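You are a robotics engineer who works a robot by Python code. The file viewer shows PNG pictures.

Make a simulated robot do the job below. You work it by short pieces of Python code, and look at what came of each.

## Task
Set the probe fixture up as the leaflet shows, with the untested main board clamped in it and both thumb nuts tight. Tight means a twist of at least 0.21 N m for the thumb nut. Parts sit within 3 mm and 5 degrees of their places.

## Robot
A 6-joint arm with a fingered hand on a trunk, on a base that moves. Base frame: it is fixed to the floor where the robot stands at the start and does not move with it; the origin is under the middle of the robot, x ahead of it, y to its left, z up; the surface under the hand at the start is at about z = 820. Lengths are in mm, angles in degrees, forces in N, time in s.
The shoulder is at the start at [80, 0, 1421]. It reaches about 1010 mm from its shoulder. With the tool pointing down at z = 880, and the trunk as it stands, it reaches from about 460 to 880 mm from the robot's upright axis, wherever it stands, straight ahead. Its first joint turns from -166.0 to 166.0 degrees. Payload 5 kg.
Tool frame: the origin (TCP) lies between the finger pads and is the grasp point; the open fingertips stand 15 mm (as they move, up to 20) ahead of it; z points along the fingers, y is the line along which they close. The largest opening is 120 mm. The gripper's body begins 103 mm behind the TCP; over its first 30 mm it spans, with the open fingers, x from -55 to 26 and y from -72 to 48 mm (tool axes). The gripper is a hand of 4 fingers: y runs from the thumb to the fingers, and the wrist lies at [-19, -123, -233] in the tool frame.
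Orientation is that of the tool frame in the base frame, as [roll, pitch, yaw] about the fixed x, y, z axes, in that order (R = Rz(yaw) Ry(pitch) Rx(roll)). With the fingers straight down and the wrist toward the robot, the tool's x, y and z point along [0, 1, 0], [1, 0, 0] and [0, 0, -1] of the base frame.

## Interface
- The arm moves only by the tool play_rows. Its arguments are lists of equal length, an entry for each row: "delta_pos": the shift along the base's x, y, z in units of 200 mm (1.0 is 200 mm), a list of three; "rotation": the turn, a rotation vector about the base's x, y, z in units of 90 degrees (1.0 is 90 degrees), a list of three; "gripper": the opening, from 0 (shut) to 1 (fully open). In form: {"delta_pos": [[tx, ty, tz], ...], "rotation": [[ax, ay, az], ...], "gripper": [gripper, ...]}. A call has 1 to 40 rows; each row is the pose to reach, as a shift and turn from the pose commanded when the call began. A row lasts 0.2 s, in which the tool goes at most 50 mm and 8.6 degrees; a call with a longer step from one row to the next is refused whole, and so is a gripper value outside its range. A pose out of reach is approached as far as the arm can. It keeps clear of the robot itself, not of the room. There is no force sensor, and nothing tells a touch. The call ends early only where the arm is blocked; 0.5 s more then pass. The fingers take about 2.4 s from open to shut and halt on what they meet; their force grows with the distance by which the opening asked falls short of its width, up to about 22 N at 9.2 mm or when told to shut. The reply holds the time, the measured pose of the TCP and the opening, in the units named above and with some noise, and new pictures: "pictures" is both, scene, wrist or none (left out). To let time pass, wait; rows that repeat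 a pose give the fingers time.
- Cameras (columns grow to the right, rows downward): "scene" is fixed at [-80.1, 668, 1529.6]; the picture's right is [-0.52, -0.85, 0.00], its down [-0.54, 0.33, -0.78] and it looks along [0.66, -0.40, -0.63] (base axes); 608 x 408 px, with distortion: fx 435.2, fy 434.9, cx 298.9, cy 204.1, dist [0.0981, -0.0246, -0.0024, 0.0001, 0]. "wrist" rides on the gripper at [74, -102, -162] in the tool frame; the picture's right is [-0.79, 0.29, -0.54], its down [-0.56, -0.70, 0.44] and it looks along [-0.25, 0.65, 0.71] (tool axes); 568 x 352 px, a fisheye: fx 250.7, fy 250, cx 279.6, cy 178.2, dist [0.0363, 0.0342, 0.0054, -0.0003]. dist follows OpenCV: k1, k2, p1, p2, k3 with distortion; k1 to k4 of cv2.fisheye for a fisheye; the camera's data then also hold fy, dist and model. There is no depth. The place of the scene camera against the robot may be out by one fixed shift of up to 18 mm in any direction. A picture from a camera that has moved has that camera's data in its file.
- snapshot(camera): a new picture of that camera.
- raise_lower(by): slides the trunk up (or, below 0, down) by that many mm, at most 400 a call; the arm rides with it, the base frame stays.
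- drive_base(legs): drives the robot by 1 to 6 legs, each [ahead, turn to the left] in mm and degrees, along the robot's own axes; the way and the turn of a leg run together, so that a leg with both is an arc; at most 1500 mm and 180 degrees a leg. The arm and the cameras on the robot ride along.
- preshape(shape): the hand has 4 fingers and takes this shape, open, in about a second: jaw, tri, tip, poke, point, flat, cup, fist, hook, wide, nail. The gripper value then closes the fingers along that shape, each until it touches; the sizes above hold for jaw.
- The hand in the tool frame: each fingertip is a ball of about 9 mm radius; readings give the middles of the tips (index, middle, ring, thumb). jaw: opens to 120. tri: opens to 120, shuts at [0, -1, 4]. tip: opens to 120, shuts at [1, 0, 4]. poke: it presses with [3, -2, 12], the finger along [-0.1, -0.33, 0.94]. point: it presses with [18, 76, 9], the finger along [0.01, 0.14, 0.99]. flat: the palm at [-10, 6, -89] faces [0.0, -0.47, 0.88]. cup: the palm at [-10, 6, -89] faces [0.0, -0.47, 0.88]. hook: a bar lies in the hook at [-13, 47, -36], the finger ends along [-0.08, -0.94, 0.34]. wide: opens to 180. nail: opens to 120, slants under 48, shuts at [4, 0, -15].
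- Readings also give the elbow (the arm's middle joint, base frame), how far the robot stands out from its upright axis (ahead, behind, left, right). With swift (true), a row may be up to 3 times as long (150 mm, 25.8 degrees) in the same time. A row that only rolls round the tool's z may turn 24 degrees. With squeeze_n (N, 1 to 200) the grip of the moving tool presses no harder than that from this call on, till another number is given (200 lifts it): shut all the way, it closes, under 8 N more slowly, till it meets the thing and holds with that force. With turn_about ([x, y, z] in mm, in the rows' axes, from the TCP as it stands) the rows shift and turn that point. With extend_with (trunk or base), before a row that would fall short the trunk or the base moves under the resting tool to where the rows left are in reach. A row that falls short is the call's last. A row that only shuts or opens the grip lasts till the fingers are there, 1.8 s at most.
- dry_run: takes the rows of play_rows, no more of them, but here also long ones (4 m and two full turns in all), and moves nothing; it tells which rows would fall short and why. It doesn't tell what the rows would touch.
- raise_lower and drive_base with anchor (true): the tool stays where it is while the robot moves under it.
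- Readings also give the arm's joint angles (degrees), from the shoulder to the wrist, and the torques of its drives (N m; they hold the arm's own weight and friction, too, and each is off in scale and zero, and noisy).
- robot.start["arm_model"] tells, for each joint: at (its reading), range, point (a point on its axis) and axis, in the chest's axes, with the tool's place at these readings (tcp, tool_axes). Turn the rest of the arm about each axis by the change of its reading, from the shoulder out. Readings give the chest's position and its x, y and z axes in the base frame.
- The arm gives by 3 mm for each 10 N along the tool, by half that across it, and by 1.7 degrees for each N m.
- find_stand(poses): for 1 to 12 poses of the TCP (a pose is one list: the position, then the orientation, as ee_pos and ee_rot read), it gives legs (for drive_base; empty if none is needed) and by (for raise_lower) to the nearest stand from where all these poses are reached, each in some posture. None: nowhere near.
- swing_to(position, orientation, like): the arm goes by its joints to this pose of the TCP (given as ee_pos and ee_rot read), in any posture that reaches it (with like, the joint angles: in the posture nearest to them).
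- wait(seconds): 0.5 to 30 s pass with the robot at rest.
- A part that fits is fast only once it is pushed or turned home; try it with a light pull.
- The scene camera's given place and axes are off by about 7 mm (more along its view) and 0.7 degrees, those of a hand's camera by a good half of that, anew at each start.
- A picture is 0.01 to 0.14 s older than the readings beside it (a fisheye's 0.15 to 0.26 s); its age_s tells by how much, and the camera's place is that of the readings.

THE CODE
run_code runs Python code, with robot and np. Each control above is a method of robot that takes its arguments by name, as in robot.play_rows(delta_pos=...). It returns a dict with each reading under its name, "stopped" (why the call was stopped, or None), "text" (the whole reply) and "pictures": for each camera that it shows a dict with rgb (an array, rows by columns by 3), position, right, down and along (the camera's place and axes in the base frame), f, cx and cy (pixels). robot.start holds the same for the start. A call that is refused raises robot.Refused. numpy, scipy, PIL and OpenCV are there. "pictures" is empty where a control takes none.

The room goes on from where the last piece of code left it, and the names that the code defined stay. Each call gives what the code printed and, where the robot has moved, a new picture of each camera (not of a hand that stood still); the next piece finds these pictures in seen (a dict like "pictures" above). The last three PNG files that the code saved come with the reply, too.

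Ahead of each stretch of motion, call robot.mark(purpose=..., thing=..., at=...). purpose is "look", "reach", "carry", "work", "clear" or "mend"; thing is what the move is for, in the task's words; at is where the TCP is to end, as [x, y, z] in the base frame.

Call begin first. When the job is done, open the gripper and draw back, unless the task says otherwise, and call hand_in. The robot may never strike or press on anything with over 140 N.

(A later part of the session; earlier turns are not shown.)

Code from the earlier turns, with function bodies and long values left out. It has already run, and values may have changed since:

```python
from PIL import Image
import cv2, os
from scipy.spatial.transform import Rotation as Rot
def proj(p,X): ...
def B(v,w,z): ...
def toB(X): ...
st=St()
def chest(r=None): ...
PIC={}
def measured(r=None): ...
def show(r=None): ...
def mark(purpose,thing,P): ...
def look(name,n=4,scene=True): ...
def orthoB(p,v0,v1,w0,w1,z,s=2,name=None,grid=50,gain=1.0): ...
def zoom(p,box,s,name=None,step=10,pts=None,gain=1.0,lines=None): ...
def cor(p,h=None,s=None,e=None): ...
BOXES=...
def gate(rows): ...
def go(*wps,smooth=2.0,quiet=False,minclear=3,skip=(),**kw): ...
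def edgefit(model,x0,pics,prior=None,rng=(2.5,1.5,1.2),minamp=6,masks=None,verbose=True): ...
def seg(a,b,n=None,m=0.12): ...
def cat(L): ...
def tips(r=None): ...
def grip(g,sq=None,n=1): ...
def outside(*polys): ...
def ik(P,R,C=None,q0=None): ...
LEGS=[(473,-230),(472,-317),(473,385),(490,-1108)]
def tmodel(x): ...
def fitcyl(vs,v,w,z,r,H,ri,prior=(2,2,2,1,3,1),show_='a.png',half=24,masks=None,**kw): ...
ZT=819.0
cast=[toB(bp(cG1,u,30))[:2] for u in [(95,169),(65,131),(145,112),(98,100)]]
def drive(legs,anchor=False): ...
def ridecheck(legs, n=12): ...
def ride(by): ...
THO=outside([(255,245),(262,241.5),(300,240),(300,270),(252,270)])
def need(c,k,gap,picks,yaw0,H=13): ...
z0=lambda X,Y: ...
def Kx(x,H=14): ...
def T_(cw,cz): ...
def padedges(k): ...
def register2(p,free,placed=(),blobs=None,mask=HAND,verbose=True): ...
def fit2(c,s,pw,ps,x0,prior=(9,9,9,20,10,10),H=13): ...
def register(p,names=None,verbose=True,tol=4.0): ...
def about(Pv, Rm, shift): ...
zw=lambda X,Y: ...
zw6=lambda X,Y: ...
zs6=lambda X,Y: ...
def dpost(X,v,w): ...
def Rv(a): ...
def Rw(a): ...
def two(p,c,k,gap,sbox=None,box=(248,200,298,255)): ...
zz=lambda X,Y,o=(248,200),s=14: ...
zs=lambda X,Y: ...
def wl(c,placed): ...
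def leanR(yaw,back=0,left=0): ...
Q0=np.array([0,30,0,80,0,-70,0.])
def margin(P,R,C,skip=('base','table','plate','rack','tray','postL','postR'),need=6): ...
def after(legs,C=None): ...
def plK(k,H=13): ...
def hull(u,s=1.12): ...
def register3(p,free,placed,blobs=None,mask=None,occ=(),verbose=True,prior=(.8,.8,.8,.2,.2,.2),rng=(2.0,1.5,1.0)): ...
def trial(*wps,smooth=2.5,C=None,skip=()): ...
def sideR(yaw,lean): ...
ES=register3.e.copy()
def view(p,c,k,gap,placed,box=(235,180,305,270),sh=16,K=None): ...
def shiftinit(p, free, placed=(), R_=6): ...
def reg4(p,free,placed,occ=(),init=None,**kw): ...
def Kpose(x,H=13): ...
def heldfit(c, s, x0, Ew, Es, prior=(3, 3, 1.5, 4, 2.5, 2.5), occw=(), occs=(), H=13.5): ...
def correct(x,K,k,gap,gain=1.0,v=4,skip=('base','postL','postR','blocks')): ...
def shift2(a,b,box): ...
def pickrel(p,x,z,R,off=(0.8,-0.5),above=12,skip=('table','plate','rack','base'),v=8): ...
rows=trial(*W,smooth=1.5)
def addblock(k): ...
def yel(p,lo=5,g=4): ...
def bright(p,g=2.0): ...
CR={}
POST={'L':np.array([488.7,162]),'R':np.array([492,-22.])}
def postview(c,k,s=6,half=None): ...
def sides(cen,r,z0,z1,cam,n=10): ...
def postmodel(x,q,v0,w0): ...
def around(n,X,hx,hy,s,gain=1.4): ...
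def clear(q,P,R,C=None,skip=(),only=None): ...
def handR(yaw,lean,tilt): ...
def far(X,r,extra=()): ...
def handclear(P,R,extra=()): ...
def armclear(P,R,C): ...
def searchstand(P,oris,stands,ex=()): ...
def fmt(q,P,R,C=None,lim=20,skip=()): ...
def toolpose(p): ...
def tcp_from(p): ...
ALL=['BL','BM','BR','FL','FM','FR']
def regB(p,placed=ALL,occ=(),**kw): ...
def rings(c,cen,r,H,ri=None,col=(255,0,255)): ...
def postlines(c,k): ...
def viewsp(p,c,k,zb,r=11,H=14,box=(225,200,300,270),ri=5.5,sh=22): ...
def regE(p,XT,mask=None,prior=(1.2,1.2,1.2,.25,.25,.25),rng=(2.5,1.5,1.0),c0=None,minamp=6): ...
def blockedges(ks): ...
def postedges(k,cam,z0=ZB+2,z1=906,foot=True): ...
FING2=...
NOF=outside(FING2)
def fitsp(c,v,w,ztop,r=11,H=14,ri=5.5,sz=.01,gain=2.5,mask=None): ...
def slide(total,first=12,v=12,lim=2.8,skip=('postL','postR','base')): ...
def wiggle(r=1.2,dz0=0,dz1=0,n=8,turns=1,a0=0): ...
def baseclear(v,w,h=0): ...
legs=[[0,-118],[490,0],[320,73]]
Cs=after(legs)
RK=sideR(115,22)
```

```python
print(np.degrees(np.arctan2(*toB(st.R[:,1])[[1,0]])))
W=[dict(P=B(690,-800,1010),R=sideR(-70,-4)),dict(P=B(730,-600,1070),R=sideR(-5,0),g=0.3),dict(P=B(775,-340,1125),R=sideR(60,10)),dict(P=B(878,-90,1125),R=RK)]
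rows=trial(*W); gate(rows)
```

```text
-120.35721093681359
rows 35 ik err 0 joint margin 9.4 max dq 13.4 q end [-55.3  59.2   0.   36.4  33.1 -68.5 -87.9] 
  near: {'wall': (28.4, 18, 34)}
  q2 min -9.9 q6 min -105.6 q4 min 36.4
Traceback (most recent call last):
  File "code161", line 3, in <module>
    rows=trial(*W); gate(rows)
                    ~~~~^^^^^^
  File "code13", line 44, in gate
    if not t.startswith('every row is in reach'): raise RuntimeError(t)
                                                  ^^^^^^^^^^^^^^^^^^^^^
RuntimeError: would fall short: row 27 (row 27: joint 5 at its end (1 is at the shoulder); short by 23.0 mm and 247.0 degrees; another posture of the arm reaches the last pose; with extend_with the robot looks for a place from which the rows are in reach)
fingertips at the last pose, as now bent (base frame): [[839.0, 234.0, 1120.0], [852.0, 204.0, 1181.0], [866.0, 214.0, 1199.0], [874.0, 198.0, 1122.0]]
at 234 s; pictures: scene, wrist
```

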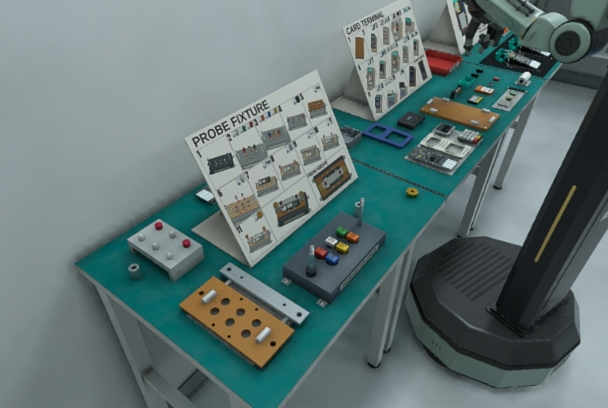

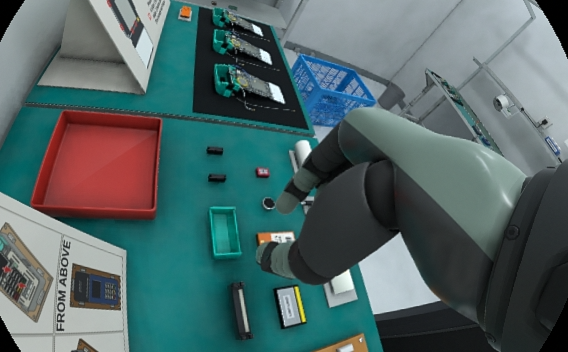

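```python
def rowargs(rows):
    rot=[]; prev=np.zeros(3)
    for P,R,g in rows:
        rv=Rot.from_matrix(R@st.R.T).as_rotvec(); a=np.linalg.norm(rv)
        if a>1e-6:
            alt=rv/a*(a-2*np.pi)
            if np.linalg.norm(alt-prev)<np.linalg.norm(rv-prev): rv=alt
        prev=rv; rot.append((np.degrees(rv)/90).tolist())
    return dict(delta_pos=[((P-st.P)/200).tolist() for P,R,g in rows],rotation=rot,gripper=[float(g) for P,R,g in rows])
gate(rows)
go(*W,smooth=2.5,quiet=True,minclear=15); show()
p=look('K10',8); c=cor(p)
print(proj(c,B(880,-86,833)),proj(c,B(866.5,-170.3,833)))
```

```text
t 241.3 bench [ 877.8  -90.4 1125. ] err [-0.2 -0.4  0. ] [-0.   0.2  0.1] w 36.8 q [-55.2, 59.2, 0.0, 36.3, 33.2, -68.8, -87.9] stopped None
[[142.4 238. ]] [[ 94.5 256.4]]
at 241 s; pictures: scene, wrist
```

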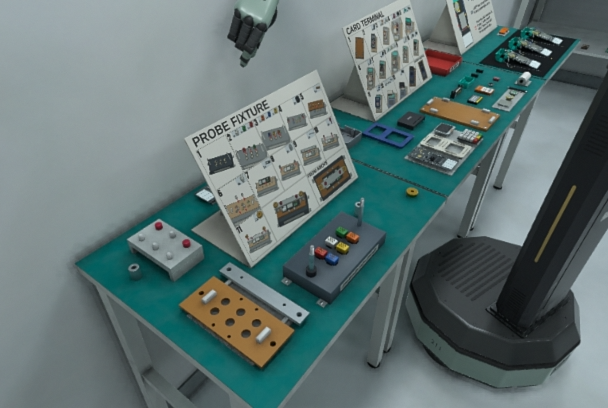

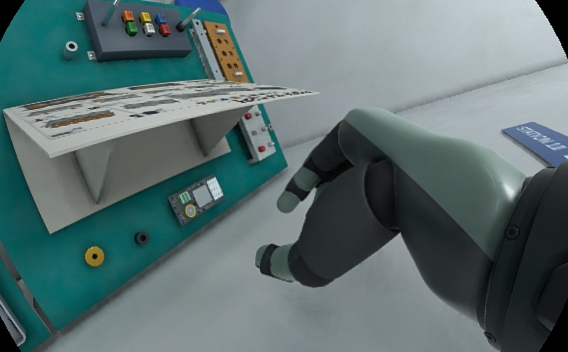

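```python
C=chest(); C[2,3]-=262; P=st.P-[0,0,262]; q,e=ik(P,st.R,C); print(fmt(q,P,st.R,C,30))
ride(-262)
p=look('K11',10); c=cor(p)
x=fitcyl([bright(c,2.5)],880,-86,833,11,14,5.5,prior=(3,3,.01,.3,.01,.3),show_='b.png',masks=[THO]); print(toB(tcp_from(p)))
```

```text
{'leaf': (25.1, 15), 'wall': (28.4, 18)}
t 244.8 bench [877.5 -90.1 865.2] err [-0.5 -0.1  2.2] [0.1 0.2 0.1] w 36.8 q [-55.2, 59.3, 0.0, 36.2, 33.3, -68.6, -88.0] stopped None
chest z 1269.4
fit [880.21, -84.03, 833.0, 10.76, 14.0, 5.34] n [79] mad px 0.2
[878.3 -90.3 864. ]
at 245 s; pictures: scene, wrist, b.png
```

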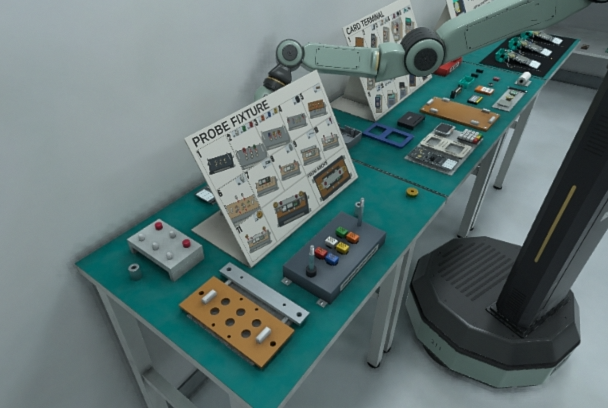

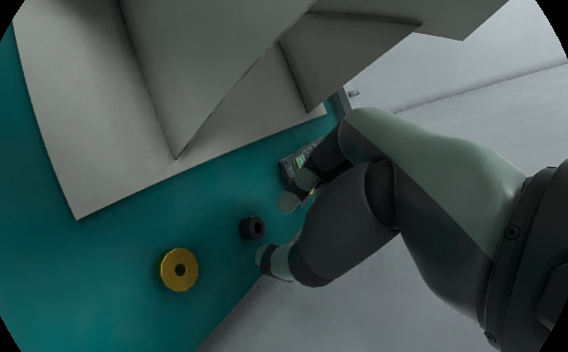

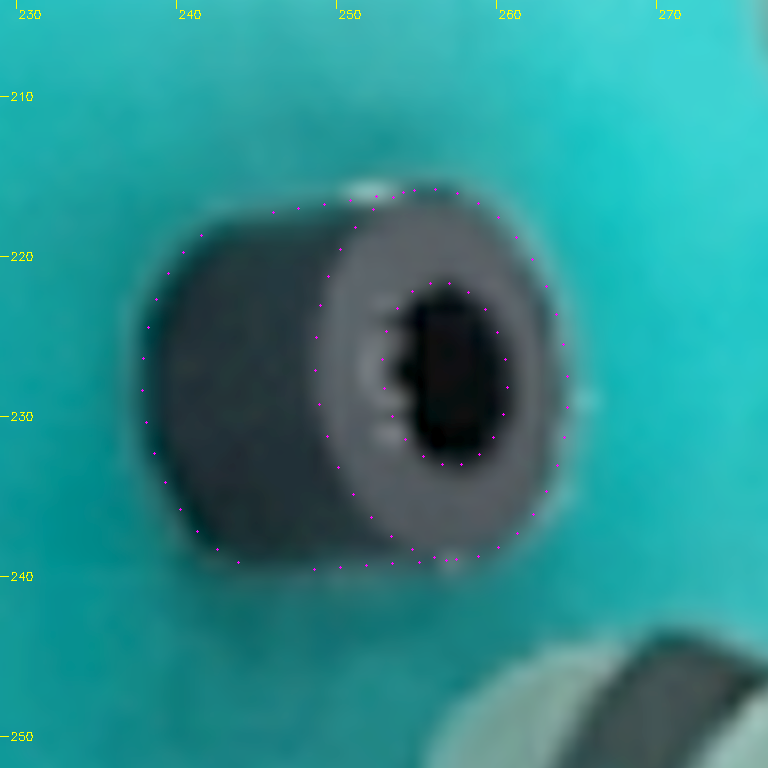

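```python
def pickpt(p,X,R,off,above=12,skip=('table','plate','rack','base'),v=8,back=None):
    bias=tcp_from(p)-p['cmd'][0]; bias[2]*=0.5
    G=X-R@np.array(off,float)-bias
    go(dict(P=G+([0,0,above] if back is None else back),R=R,v=20),dict(P=G,v=v),smooth=1.5,skip=skip,quiet=True); show(); print(st.r['joint torques'])
    return measured()[0][2]-st.P[2]-bias[2]
e=pickpt(p,B(x[0],x[1],832),RK,(1.0,-1.2,5.2))
if e<2.5:
    grip(0,8); tips()
    p=look('K12',8); c=cor(p)
    xk=fitsp(c,x[0],x[1],833,sz=.5); print(toB(tcp_from(p)))
```

```text
t 246.2 bench [878.2 -83.1 837. ] err [-0.3 -0.   0.3] [0.1 0.3 0.1] w 36.8 q [-55.6, 62.2, 0.0, 25.4, 35.1, -61.9, -92.5] stopped None
[1.07, 34.9, 0.84, 9.47, 0.97, 0.76, 0.0]
t 247.9 bench [878.3 -83.  837.2] err [-0.2  0.1  0.5] [0.1 0.2 0.1] w 19.4 q [-55.6, 62.2, 0.0, 25.4, 35.1, -61.9, -92.5] stopped None
tips [ 1.8 17.2  4.1] [  0.  -18.2   3.3] mid [ 0.9 -0.5  3.7] gap 17.5 width 19.4
fit [879.29, -84.04, 833.54, 11.0, 14.0, 5.5] n [50] mad px 0.25
[879.3 -84.6 836.9]
at 248 s; pictures: scene, wrist, c.png
```

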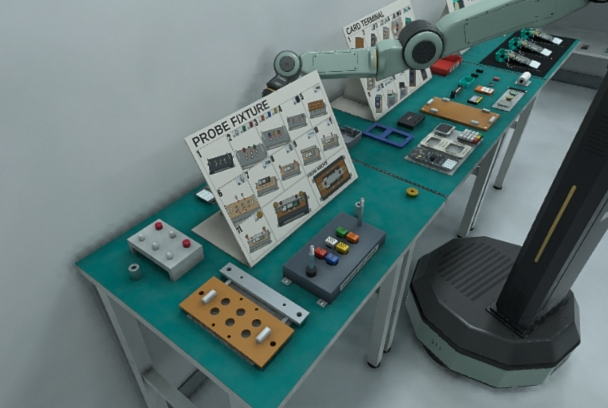

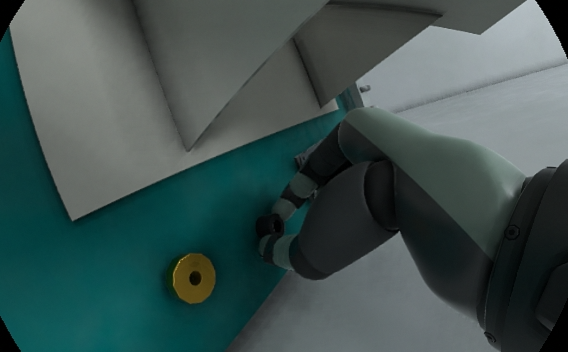

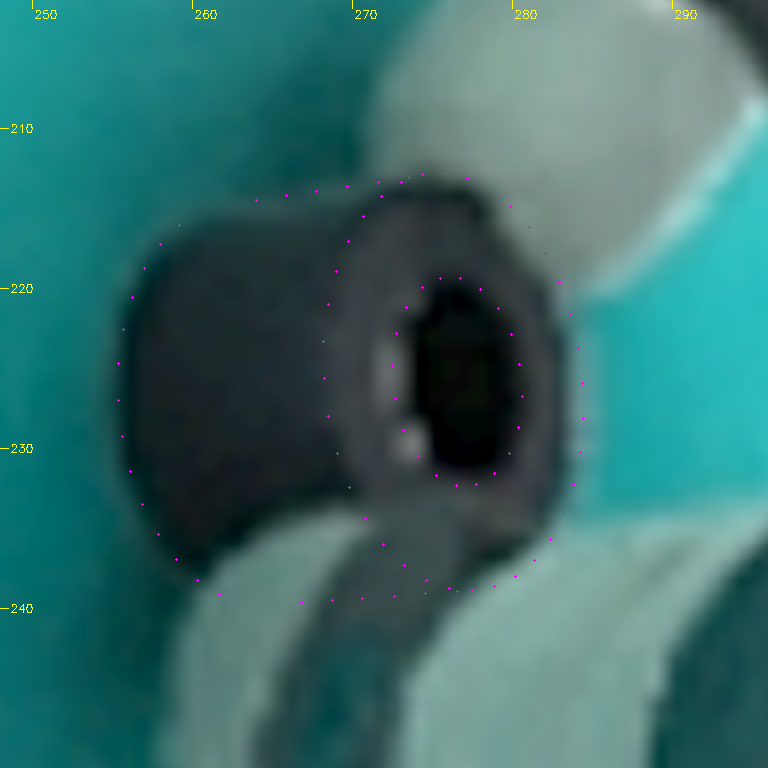

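```python
Pt,Rt=toolpose(p); off=Rt.T@(B(xk[0],xk[1],819.5)-Pt); print('bottom in tool',off)
mark('carry','black spacer',B(*POST['R'],900))
ride(275); tips()
for yaw in (70,80,90,100,115):
    RF=sideR(yaw,22); PF=B(*POST['R'],940)-RF@off
    for dz in (0,-45):
        q,e=ik(PF+[0,0,dz],RF,None,Q0); print(yaw,dz,round(e),np.round(q).astype(int).tolist(),fmt(q,PF+[0,0,dz],RF))
```

```text
bottom in tool [ 6.2  0.5 16.2]
t 251.9 bench [ 878.4  -82.8 1111.4] err [-0.1  0.2 -0.3] [0.1 0.2 0.1] w 17.3 q [-55.6, 62.1, 0.0, 26.1, 35.0, -62.4, -92.1] stopped None
chest z 1539.7
tips [ 1.8 17.2  4.1] [  0.  -18.2   3.3] mid [ 0.9 -0.5  3.7] gap 17.5 width 17.3
70 0 0 [-99, 29, 0, 64, -29, -61, 13] {'postR': (13.0, 20)}
70 -45 0 [-99, 30, 0, 55, -32, -54, 18] {'postR': (0.0, 20)}
80 0 0 [-97, 26, 0, 68, -22, -58, -1] {'postR': (13.0, 20)}
80 -45 0 [-97, 27, 0, 59, -24, -50, 3] {'postR': (0.0, 20)}
90 0 0 [-95, 25, 0, 71, -12, -55, -15] {'postR': (13.0, 20)}
90 -45 0 [-95, 25, 0, 62, -14, -47, -13] {'postR': (0.0, 20)}
100 0 0 [-92, 24, 0, 72, -2, -54, -31] {'postR': (13.0, 20)}
100 -45 0 [-92, 24, 0, 64, -3, -46, -30] {'postR': (0.0, 20)}
115 0 0 [-88, 24, 0, 72, 13, -56, -54] {'postR': (13.0, 20)}
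115 -45 0 [-88, 25, 0, 63, 15, -48, -56] {'postR': (0.0, 20)}
at 252 s; pictures: scene, wrist
```

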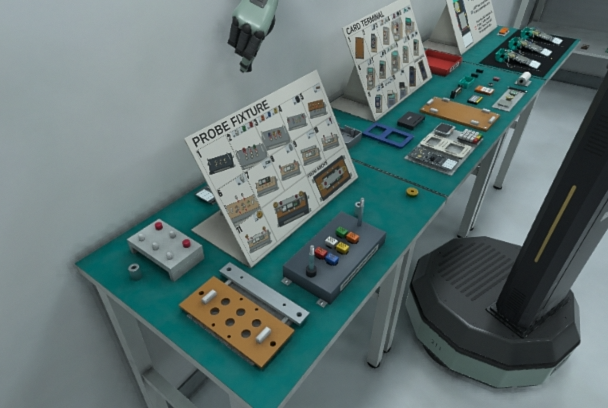

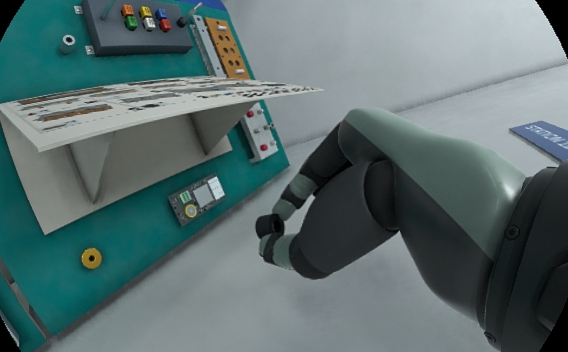

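```python
look('K13',10)
RF=sideR(60,22); PF=B(*POST['R'],940)-RF@off
W=[dict(P=B(840,-86,1150)),dict(P=B(720,-70,1150),R=sideR(95,22)),dict(P=PF+B(15,0,45),R=RF),dict(P=PF,v=14)]
trial(*W); go(*W,smooth=2.5,quiet=True,minclear=10); show(); tips()
p=look('K14',10); c=regB(p,ALL,occ=[FING2]); s=cor(p['scene'],e=ES)
viewsp(p,c,'R',940,box=(205,185,305,275),sh=18)
```

```text
rows 17 ik err 0 joint margin 30.0 max dq 14.3 q end [-100.7   32.2    0.    58.4  -35.1  -65.6   25. ] 
  near: {'wall': (33.4, 18, 0), 'postR': (13.0, 20, 16)}
  q2 min 29.8 q6 min -77.3 q4 min 32.0
t 255.7 bench [491.9 -22.3 957.4] err [0.  0.6 0. ] [0.  0.1 0.1] w 17.5 q [-100.7, 32.1, 0.0, 58.5, -35.0, -65.6, 24.8] stopped None
tips [ 2.6 15.9  5.2] [  0.1 -19.    3.9] mid [ 1.4 -1.5  4.5] gap 17.0 width 17.5
fit [0.95, 1.06, -1.18, -0.03, -0.12, -0.21] n [239] mad px 0.13
at 256 s; pictures: scene, wrist, a.png, b.png
```

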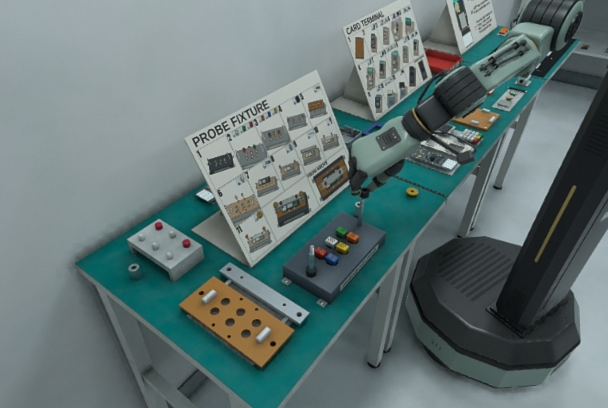

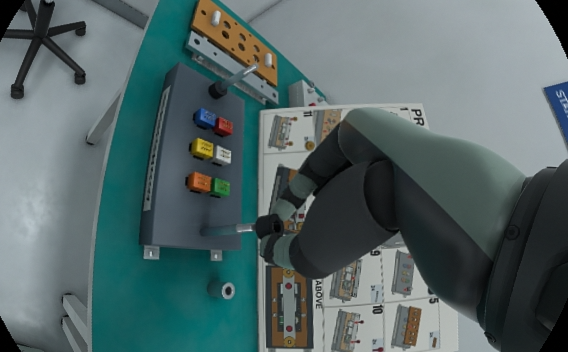

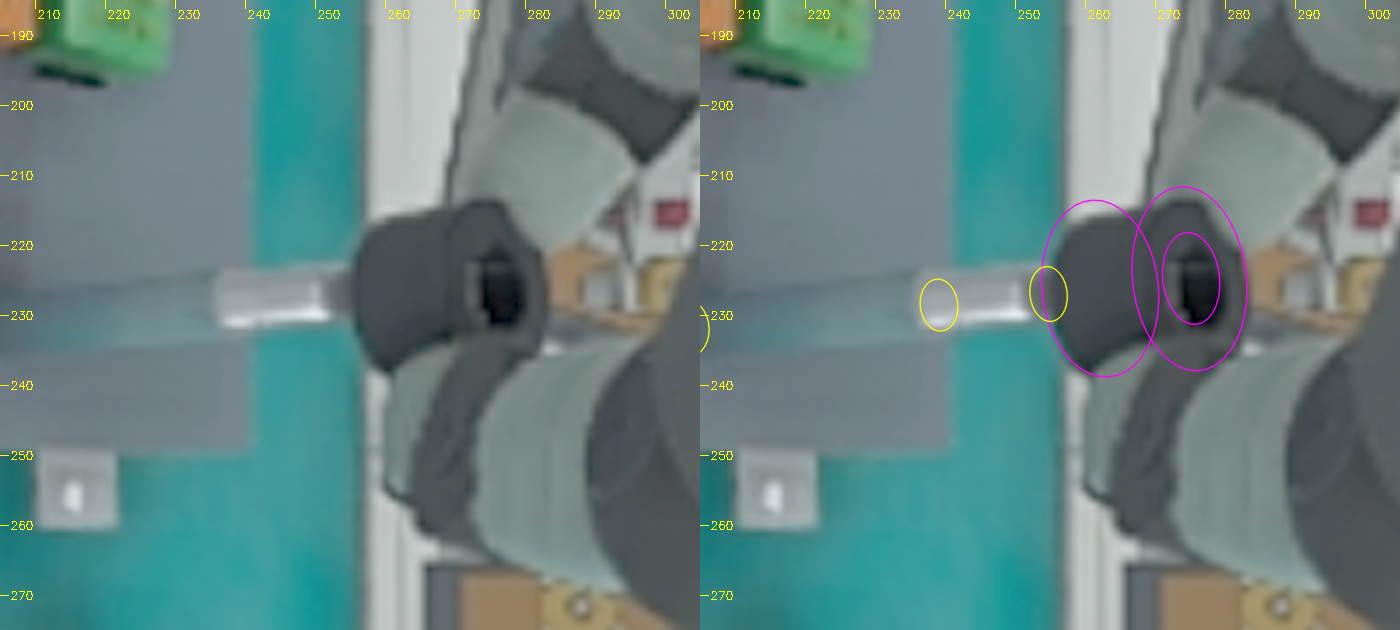

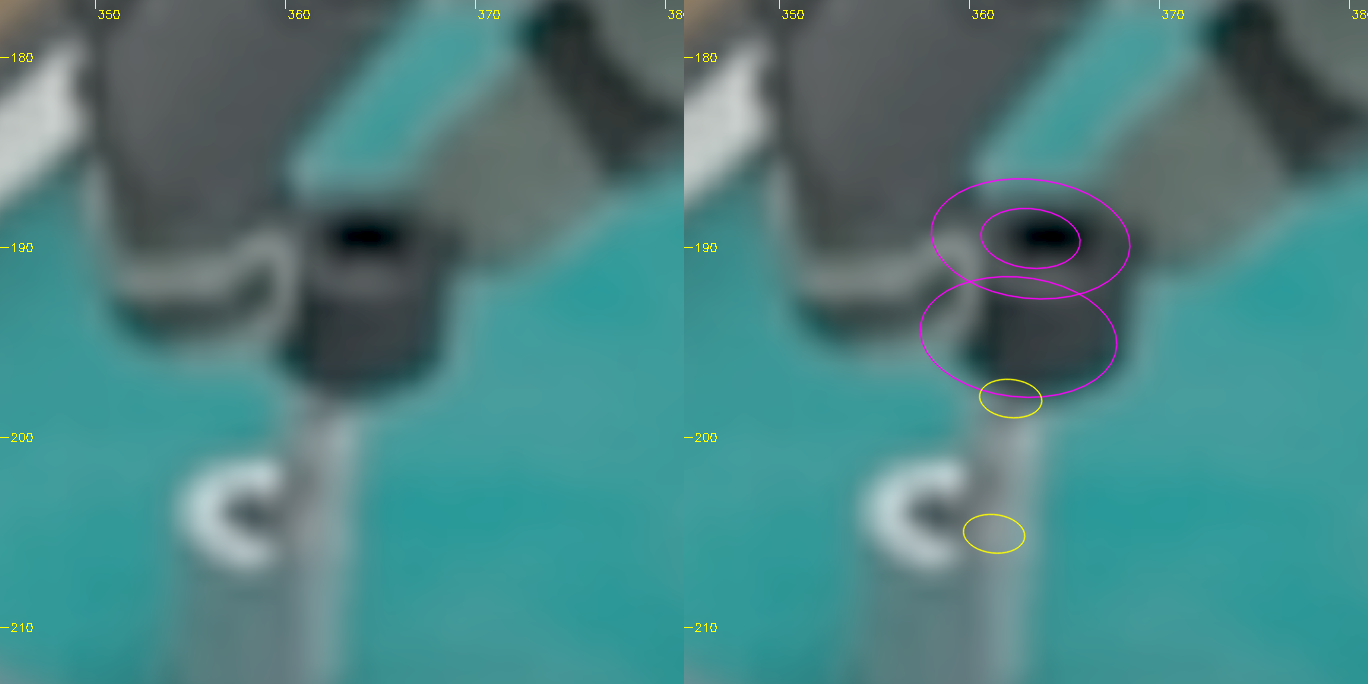

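```python
def cylT(x,q,r,H,ri,x0=None):
    # x: v,w,z of the bottom centre, tilt toward +v, tilt toward +w
    def fr(x):
        a=B(np.tan(np.radians(x[3])),np.tan(np.radians(x[4])),1); a/=np.linalg.norm(a); return B(*x[:3]),a
    b0,a0=fr(x if x0 is None else x0); b,a=fr(x); d=q['position']-b; e1=d-(d@a)*a; e1/=np.linalg.norm(e1); e2=np.cross(a,e1)
    def rg(c_,r_,n,t0,t1):
        t=np.radians(np.linspace(t0,t1,n,endpoint=t1-t0<360)); return c_+r_*(np.cos(t)[:,None]*e1+np.sin(t)[:,None]*e2),-np.sin(t)[:,None]*e1+np.cos(t)[:,None]*e2
    L=[rg(b+H*a,r,36,0,360),rg(b,r,18,-80,80)]+([rg(b+H*a,ri,20,0,360)] if ri else [])+[seg(b+s_*r*e2,b+s_*r*e2+H*a,8) for s_ in (1,-1)]
    return cat(L)
def fitT(cams,masks,x0,r=11,H=14,ri=5.5,prior=(3,3,2,8,8),rng=(2,1.3,1.0),half=(22,11),minamp=4):
    x=edgefit(lambda x:[cylT(x,q,r,H,ri) for q in cams],x0,cams,prior,rng=rng,masks=masks,minamp=minamp)
    ims=[]
    for q,h,m in zip(cams,half,masks):
        U=proj(q,cylT(x,q,r,H,ri)[0]); mm=U.mean(0).round(); s_=700//(2*h); im=zoom(q,(mm[0]-h,mm[1]-h,mm[0]+h,mm[1]+h),s_,gain=1.3); ok=m(U) if m else np.ones(len(U),bool)
        for u,o in zip(U,ok): cv2.circle(im,(int((u[0]-mm[0]+h)*s_),int((u[1]-mm[1]+h)*s_)),2 if o else 1,(255,0,255) if o else (90,90,90),-1)
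        ims.append(np.pad(im,((0,700-im.shape[0]),(0,0),(0,0))))
    Image.fromarray(np.hstack(ims)).save('c.png'); return x
P32=lambda a:np.array(a,np.float32)
mw=outside(P32([[276,190],[276.5,214],[279,219],[282,222],[300,210]]),P32([[258,240],[262,236],[268,233],[282,233],[330,233],[330,290],[256,290]]))
ms=outside(P32([[345,180],[360.5,180],[360.8,194],[358,197],[345,197]]),P32([[366.5,180],[366.5,188],[369,191.5],[380,192],[380,180]]),P32([[360,197.3],[364.5,197.3],[364.5,203],[360,203]]))
c=regE(p,cat(blockedges(ALL)+postedges('R',c['position'])+sides(B(*POST['R'],0),3.95,914,928,c['position'],8)),mask=NOF,c0=c,prior=(1,1,1,.2,.2,.2))
xs=fitT([bright(c,1.8),bright(s,1.8)],[mw,ms],[492,-23.5,940.5,5,-3],r=10.8,ri=5.3)
print(xs[:2]-POST['R'])
```

```text
fit [0.54, -0.8, 0.3, 0.08, 0.1, 0.1] n [276] mad px 0.13
fit [492.22, -24.96, 941.02, 2.73, 4.26] n [57, 28] mad px 0.18
[-0.2 -2.4]
at 256 s; pictures: c.png
```

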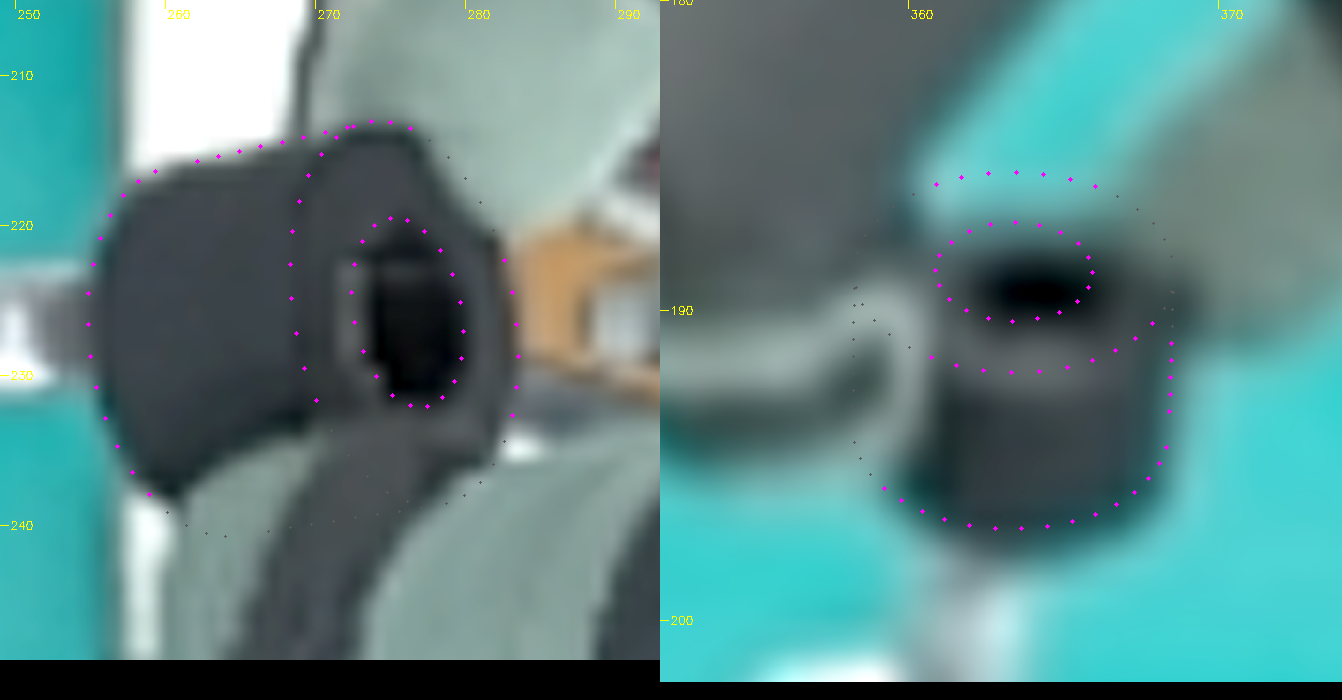

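```python
def untilt(tv,tw):
    a=B(np.tan(np.radians(tv)),np.tan(np.radians(tw)),1); a/=np.linalg.norm(a); ax=np.cross(a,[0,0,1]); return Rot.from_rotvec(ax/np.linalg.norm(ax)*np.arccos(a[2])).as_matrix()
wp=about(B(*xs[:3]),untilt(2.4,3.6),B(0.8,2.5,-4)); wp['v']=4; wp['w']=3
go(wp,dict(P=wp['P']+[0,0,-21],v=6),smooth=1.3,skip=('postR',),quiet=True); show(); tips(); print(st.r['joint torques'])
p=look('K15',10); c=regB(p,ALL,occ=[FING2]); s=cor(p['scene'],e=ES)
c=regE(p,cat(blockedges(ALL)+postedges('R',c['position'])),mask=NOF,c0=c,prior=(1,1,1,.2,.2,.2))
viewsp(p,c,'R',916,box=(235,195,305,260),sh=13,r=10.8)
```

```text
t 257.3 bench [491.7 -20.4 933.5] err [-0.4  1.   1.1] [-0.  -0.1  0.1] w 17.2 q [-101.5, 30.4, 0.0, 55.6, -40.3, -59.3, 31.5] stopped None
tips [ 2.6 15.9  5.2] [  1.3 -19.3   2.8] mid [ 2.  -1.7  4. ] gap 17.3 width 17.2
[1.07, 25.34, 0.52, 9.86, -1.37, 0.95, 0.02]
fit [0.07, 1.31, -1.57, -0.11, -0.13, -0.03] n [238] mad px 0.13
fit [-0.27, 0.02, 0.15, -0.03, -0.03, -0.03] n [249] mad px 0.12
at 257 s; pictures: scene, wrist, a.png, b.png
```

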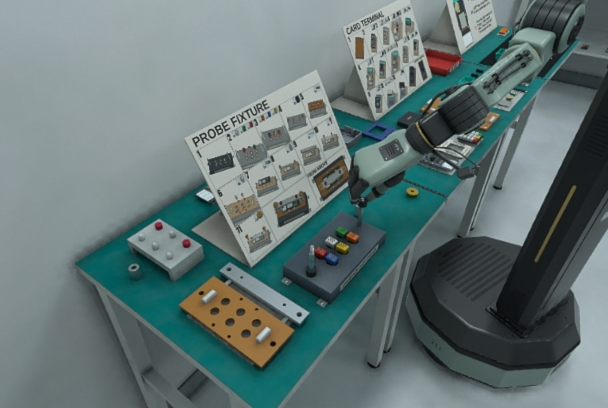

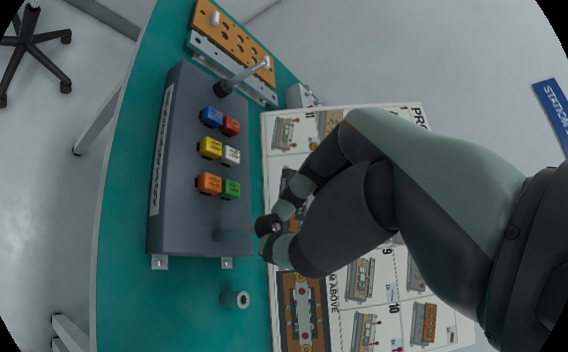

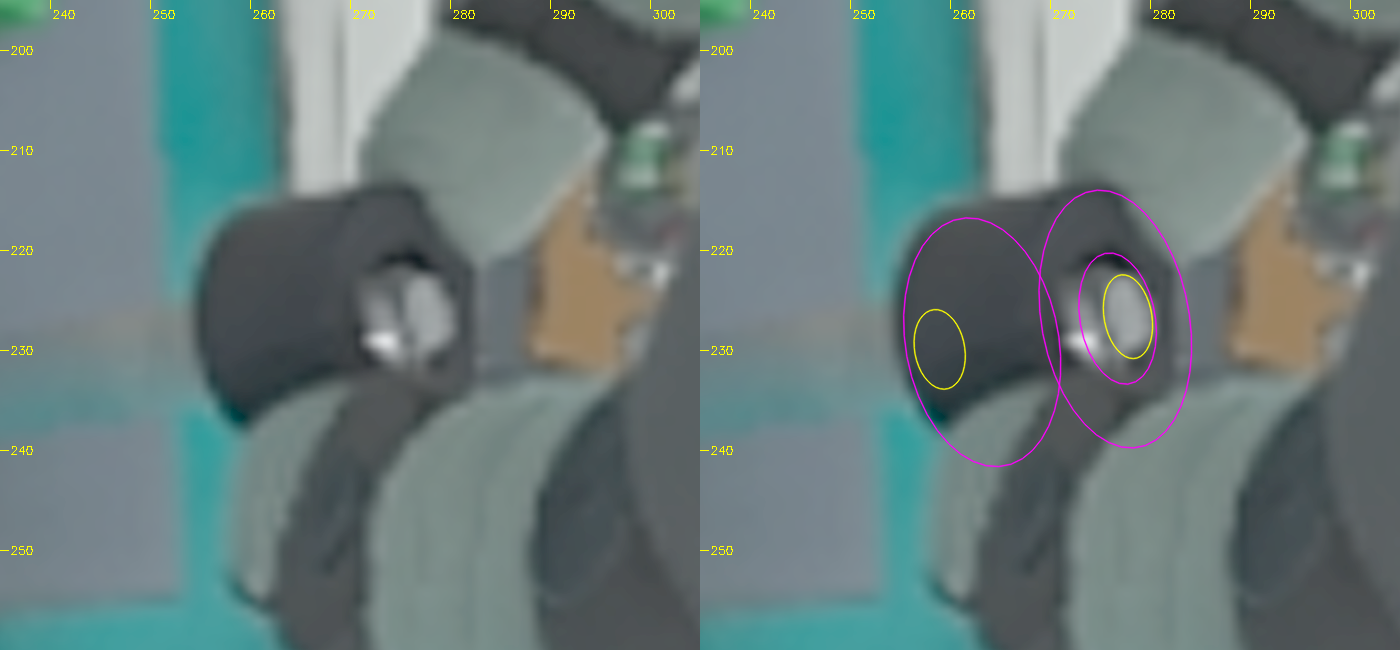

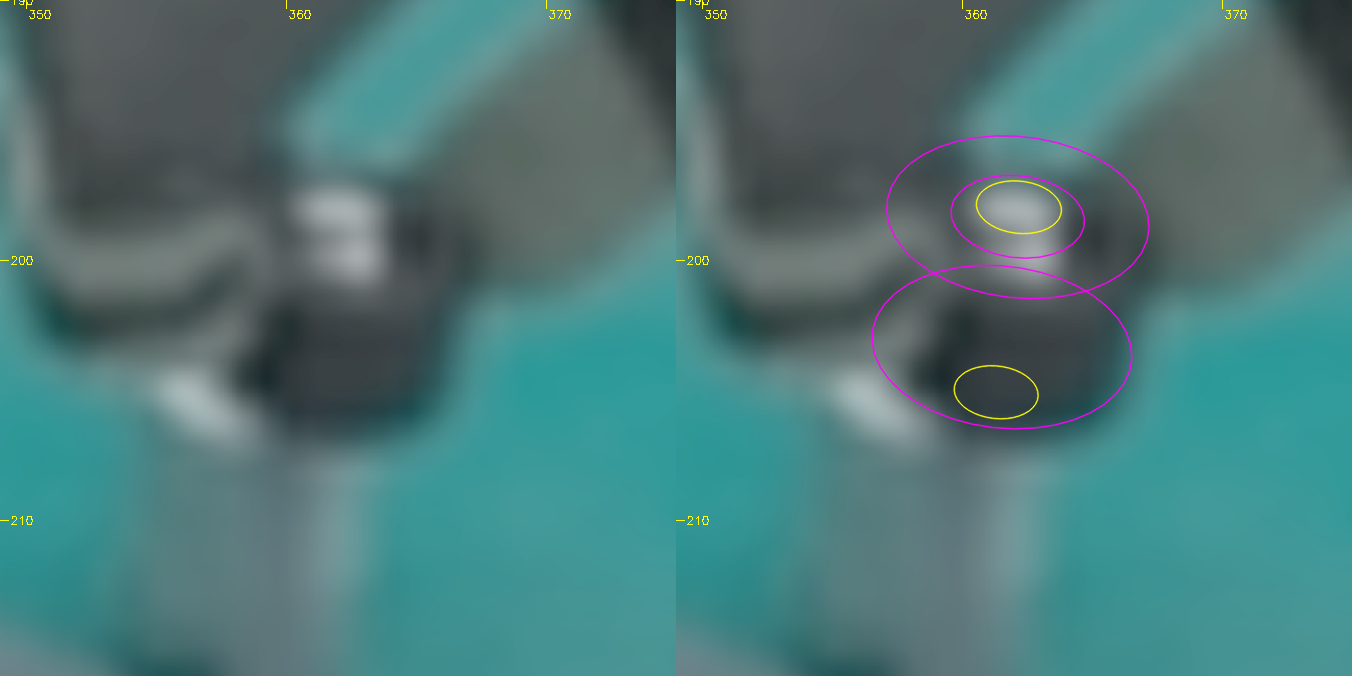

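```python
ms=outside(P32([[345,185],[372,185],[372,201.5],[359.5,201.5],[358.6,207.5],[345,207.5]]))
mw2=lambda u:mw(u)&outside(P32([[270,220],[281,220],[281,233],[270,233]]))(u)
xs=fitT([bright(c,1.8),bright(s,1.8)],[mw2,ms],[492.2,-21.5,915,0,0],r=10.8,ri=None,prior=(2,2,2,3,3))
print(xs[:2]-POST['R'])
```

```text
fit [491.62, -21.64, 915.32, 1.48, -0.17] n [36, 18] mad px 0.13
[-0.8  0.9]
at 257 s; pictures: c.png
```

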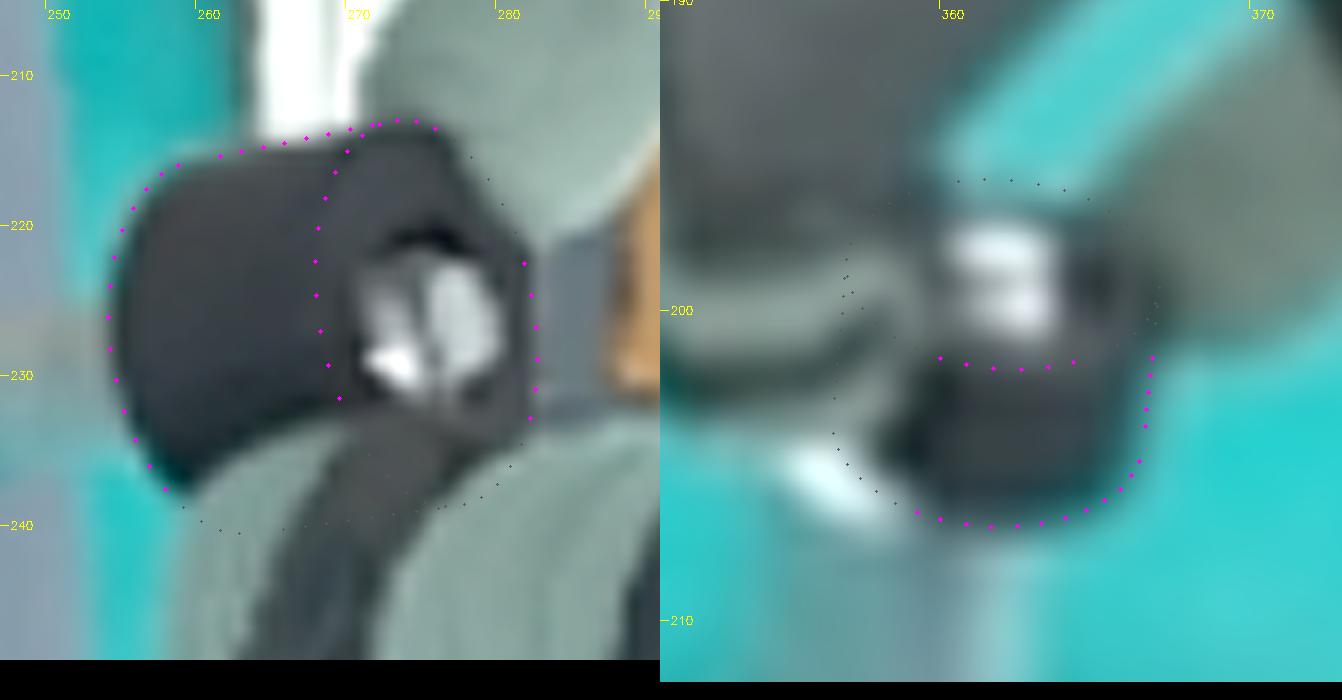

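```python
e0=measured()[0][2]-st.P[2]
P0=st.P+B(0.8,-0.9,0)
go(dict(P=P0,n=1.2),dict(P=P0+[0,0,-11],v=4),smooth=1.0,skip=('postR',),quiet=True); show(); tips(); print(st.r['joint torques'])
p=look('K16',8); c=regB(p,ALL,occ=[FING2]); viewsp(p,c,'R',904.3,box=(235,195,305,260),sh=13,r=10.8)
```

```text
t 258.7 bench [493.6 -22.1 922. ] err [0.8 0.2 0.6] [ 0.1 -0.1  0.1] w 17.2 q [-101.4, 30.6, 0.0, 53.4, -41.1, -57.7, 33.1] stopped None
tips [ 2.6 15.9  5.2] [  1.3 -19.3   2.8] mid [ 2.  -1.7  4. ] gap 17.3 width 17.2
[1.02, 25.0, 0.72, 9.31, -1.19, 0.81, -0.05]
fit [-0.23, 1.06, -1.55, -0.11, -0.16, -0.3] n [235] mad px 0.13
at 259 s; pictures: scene, wrist, a.png, b.png
```

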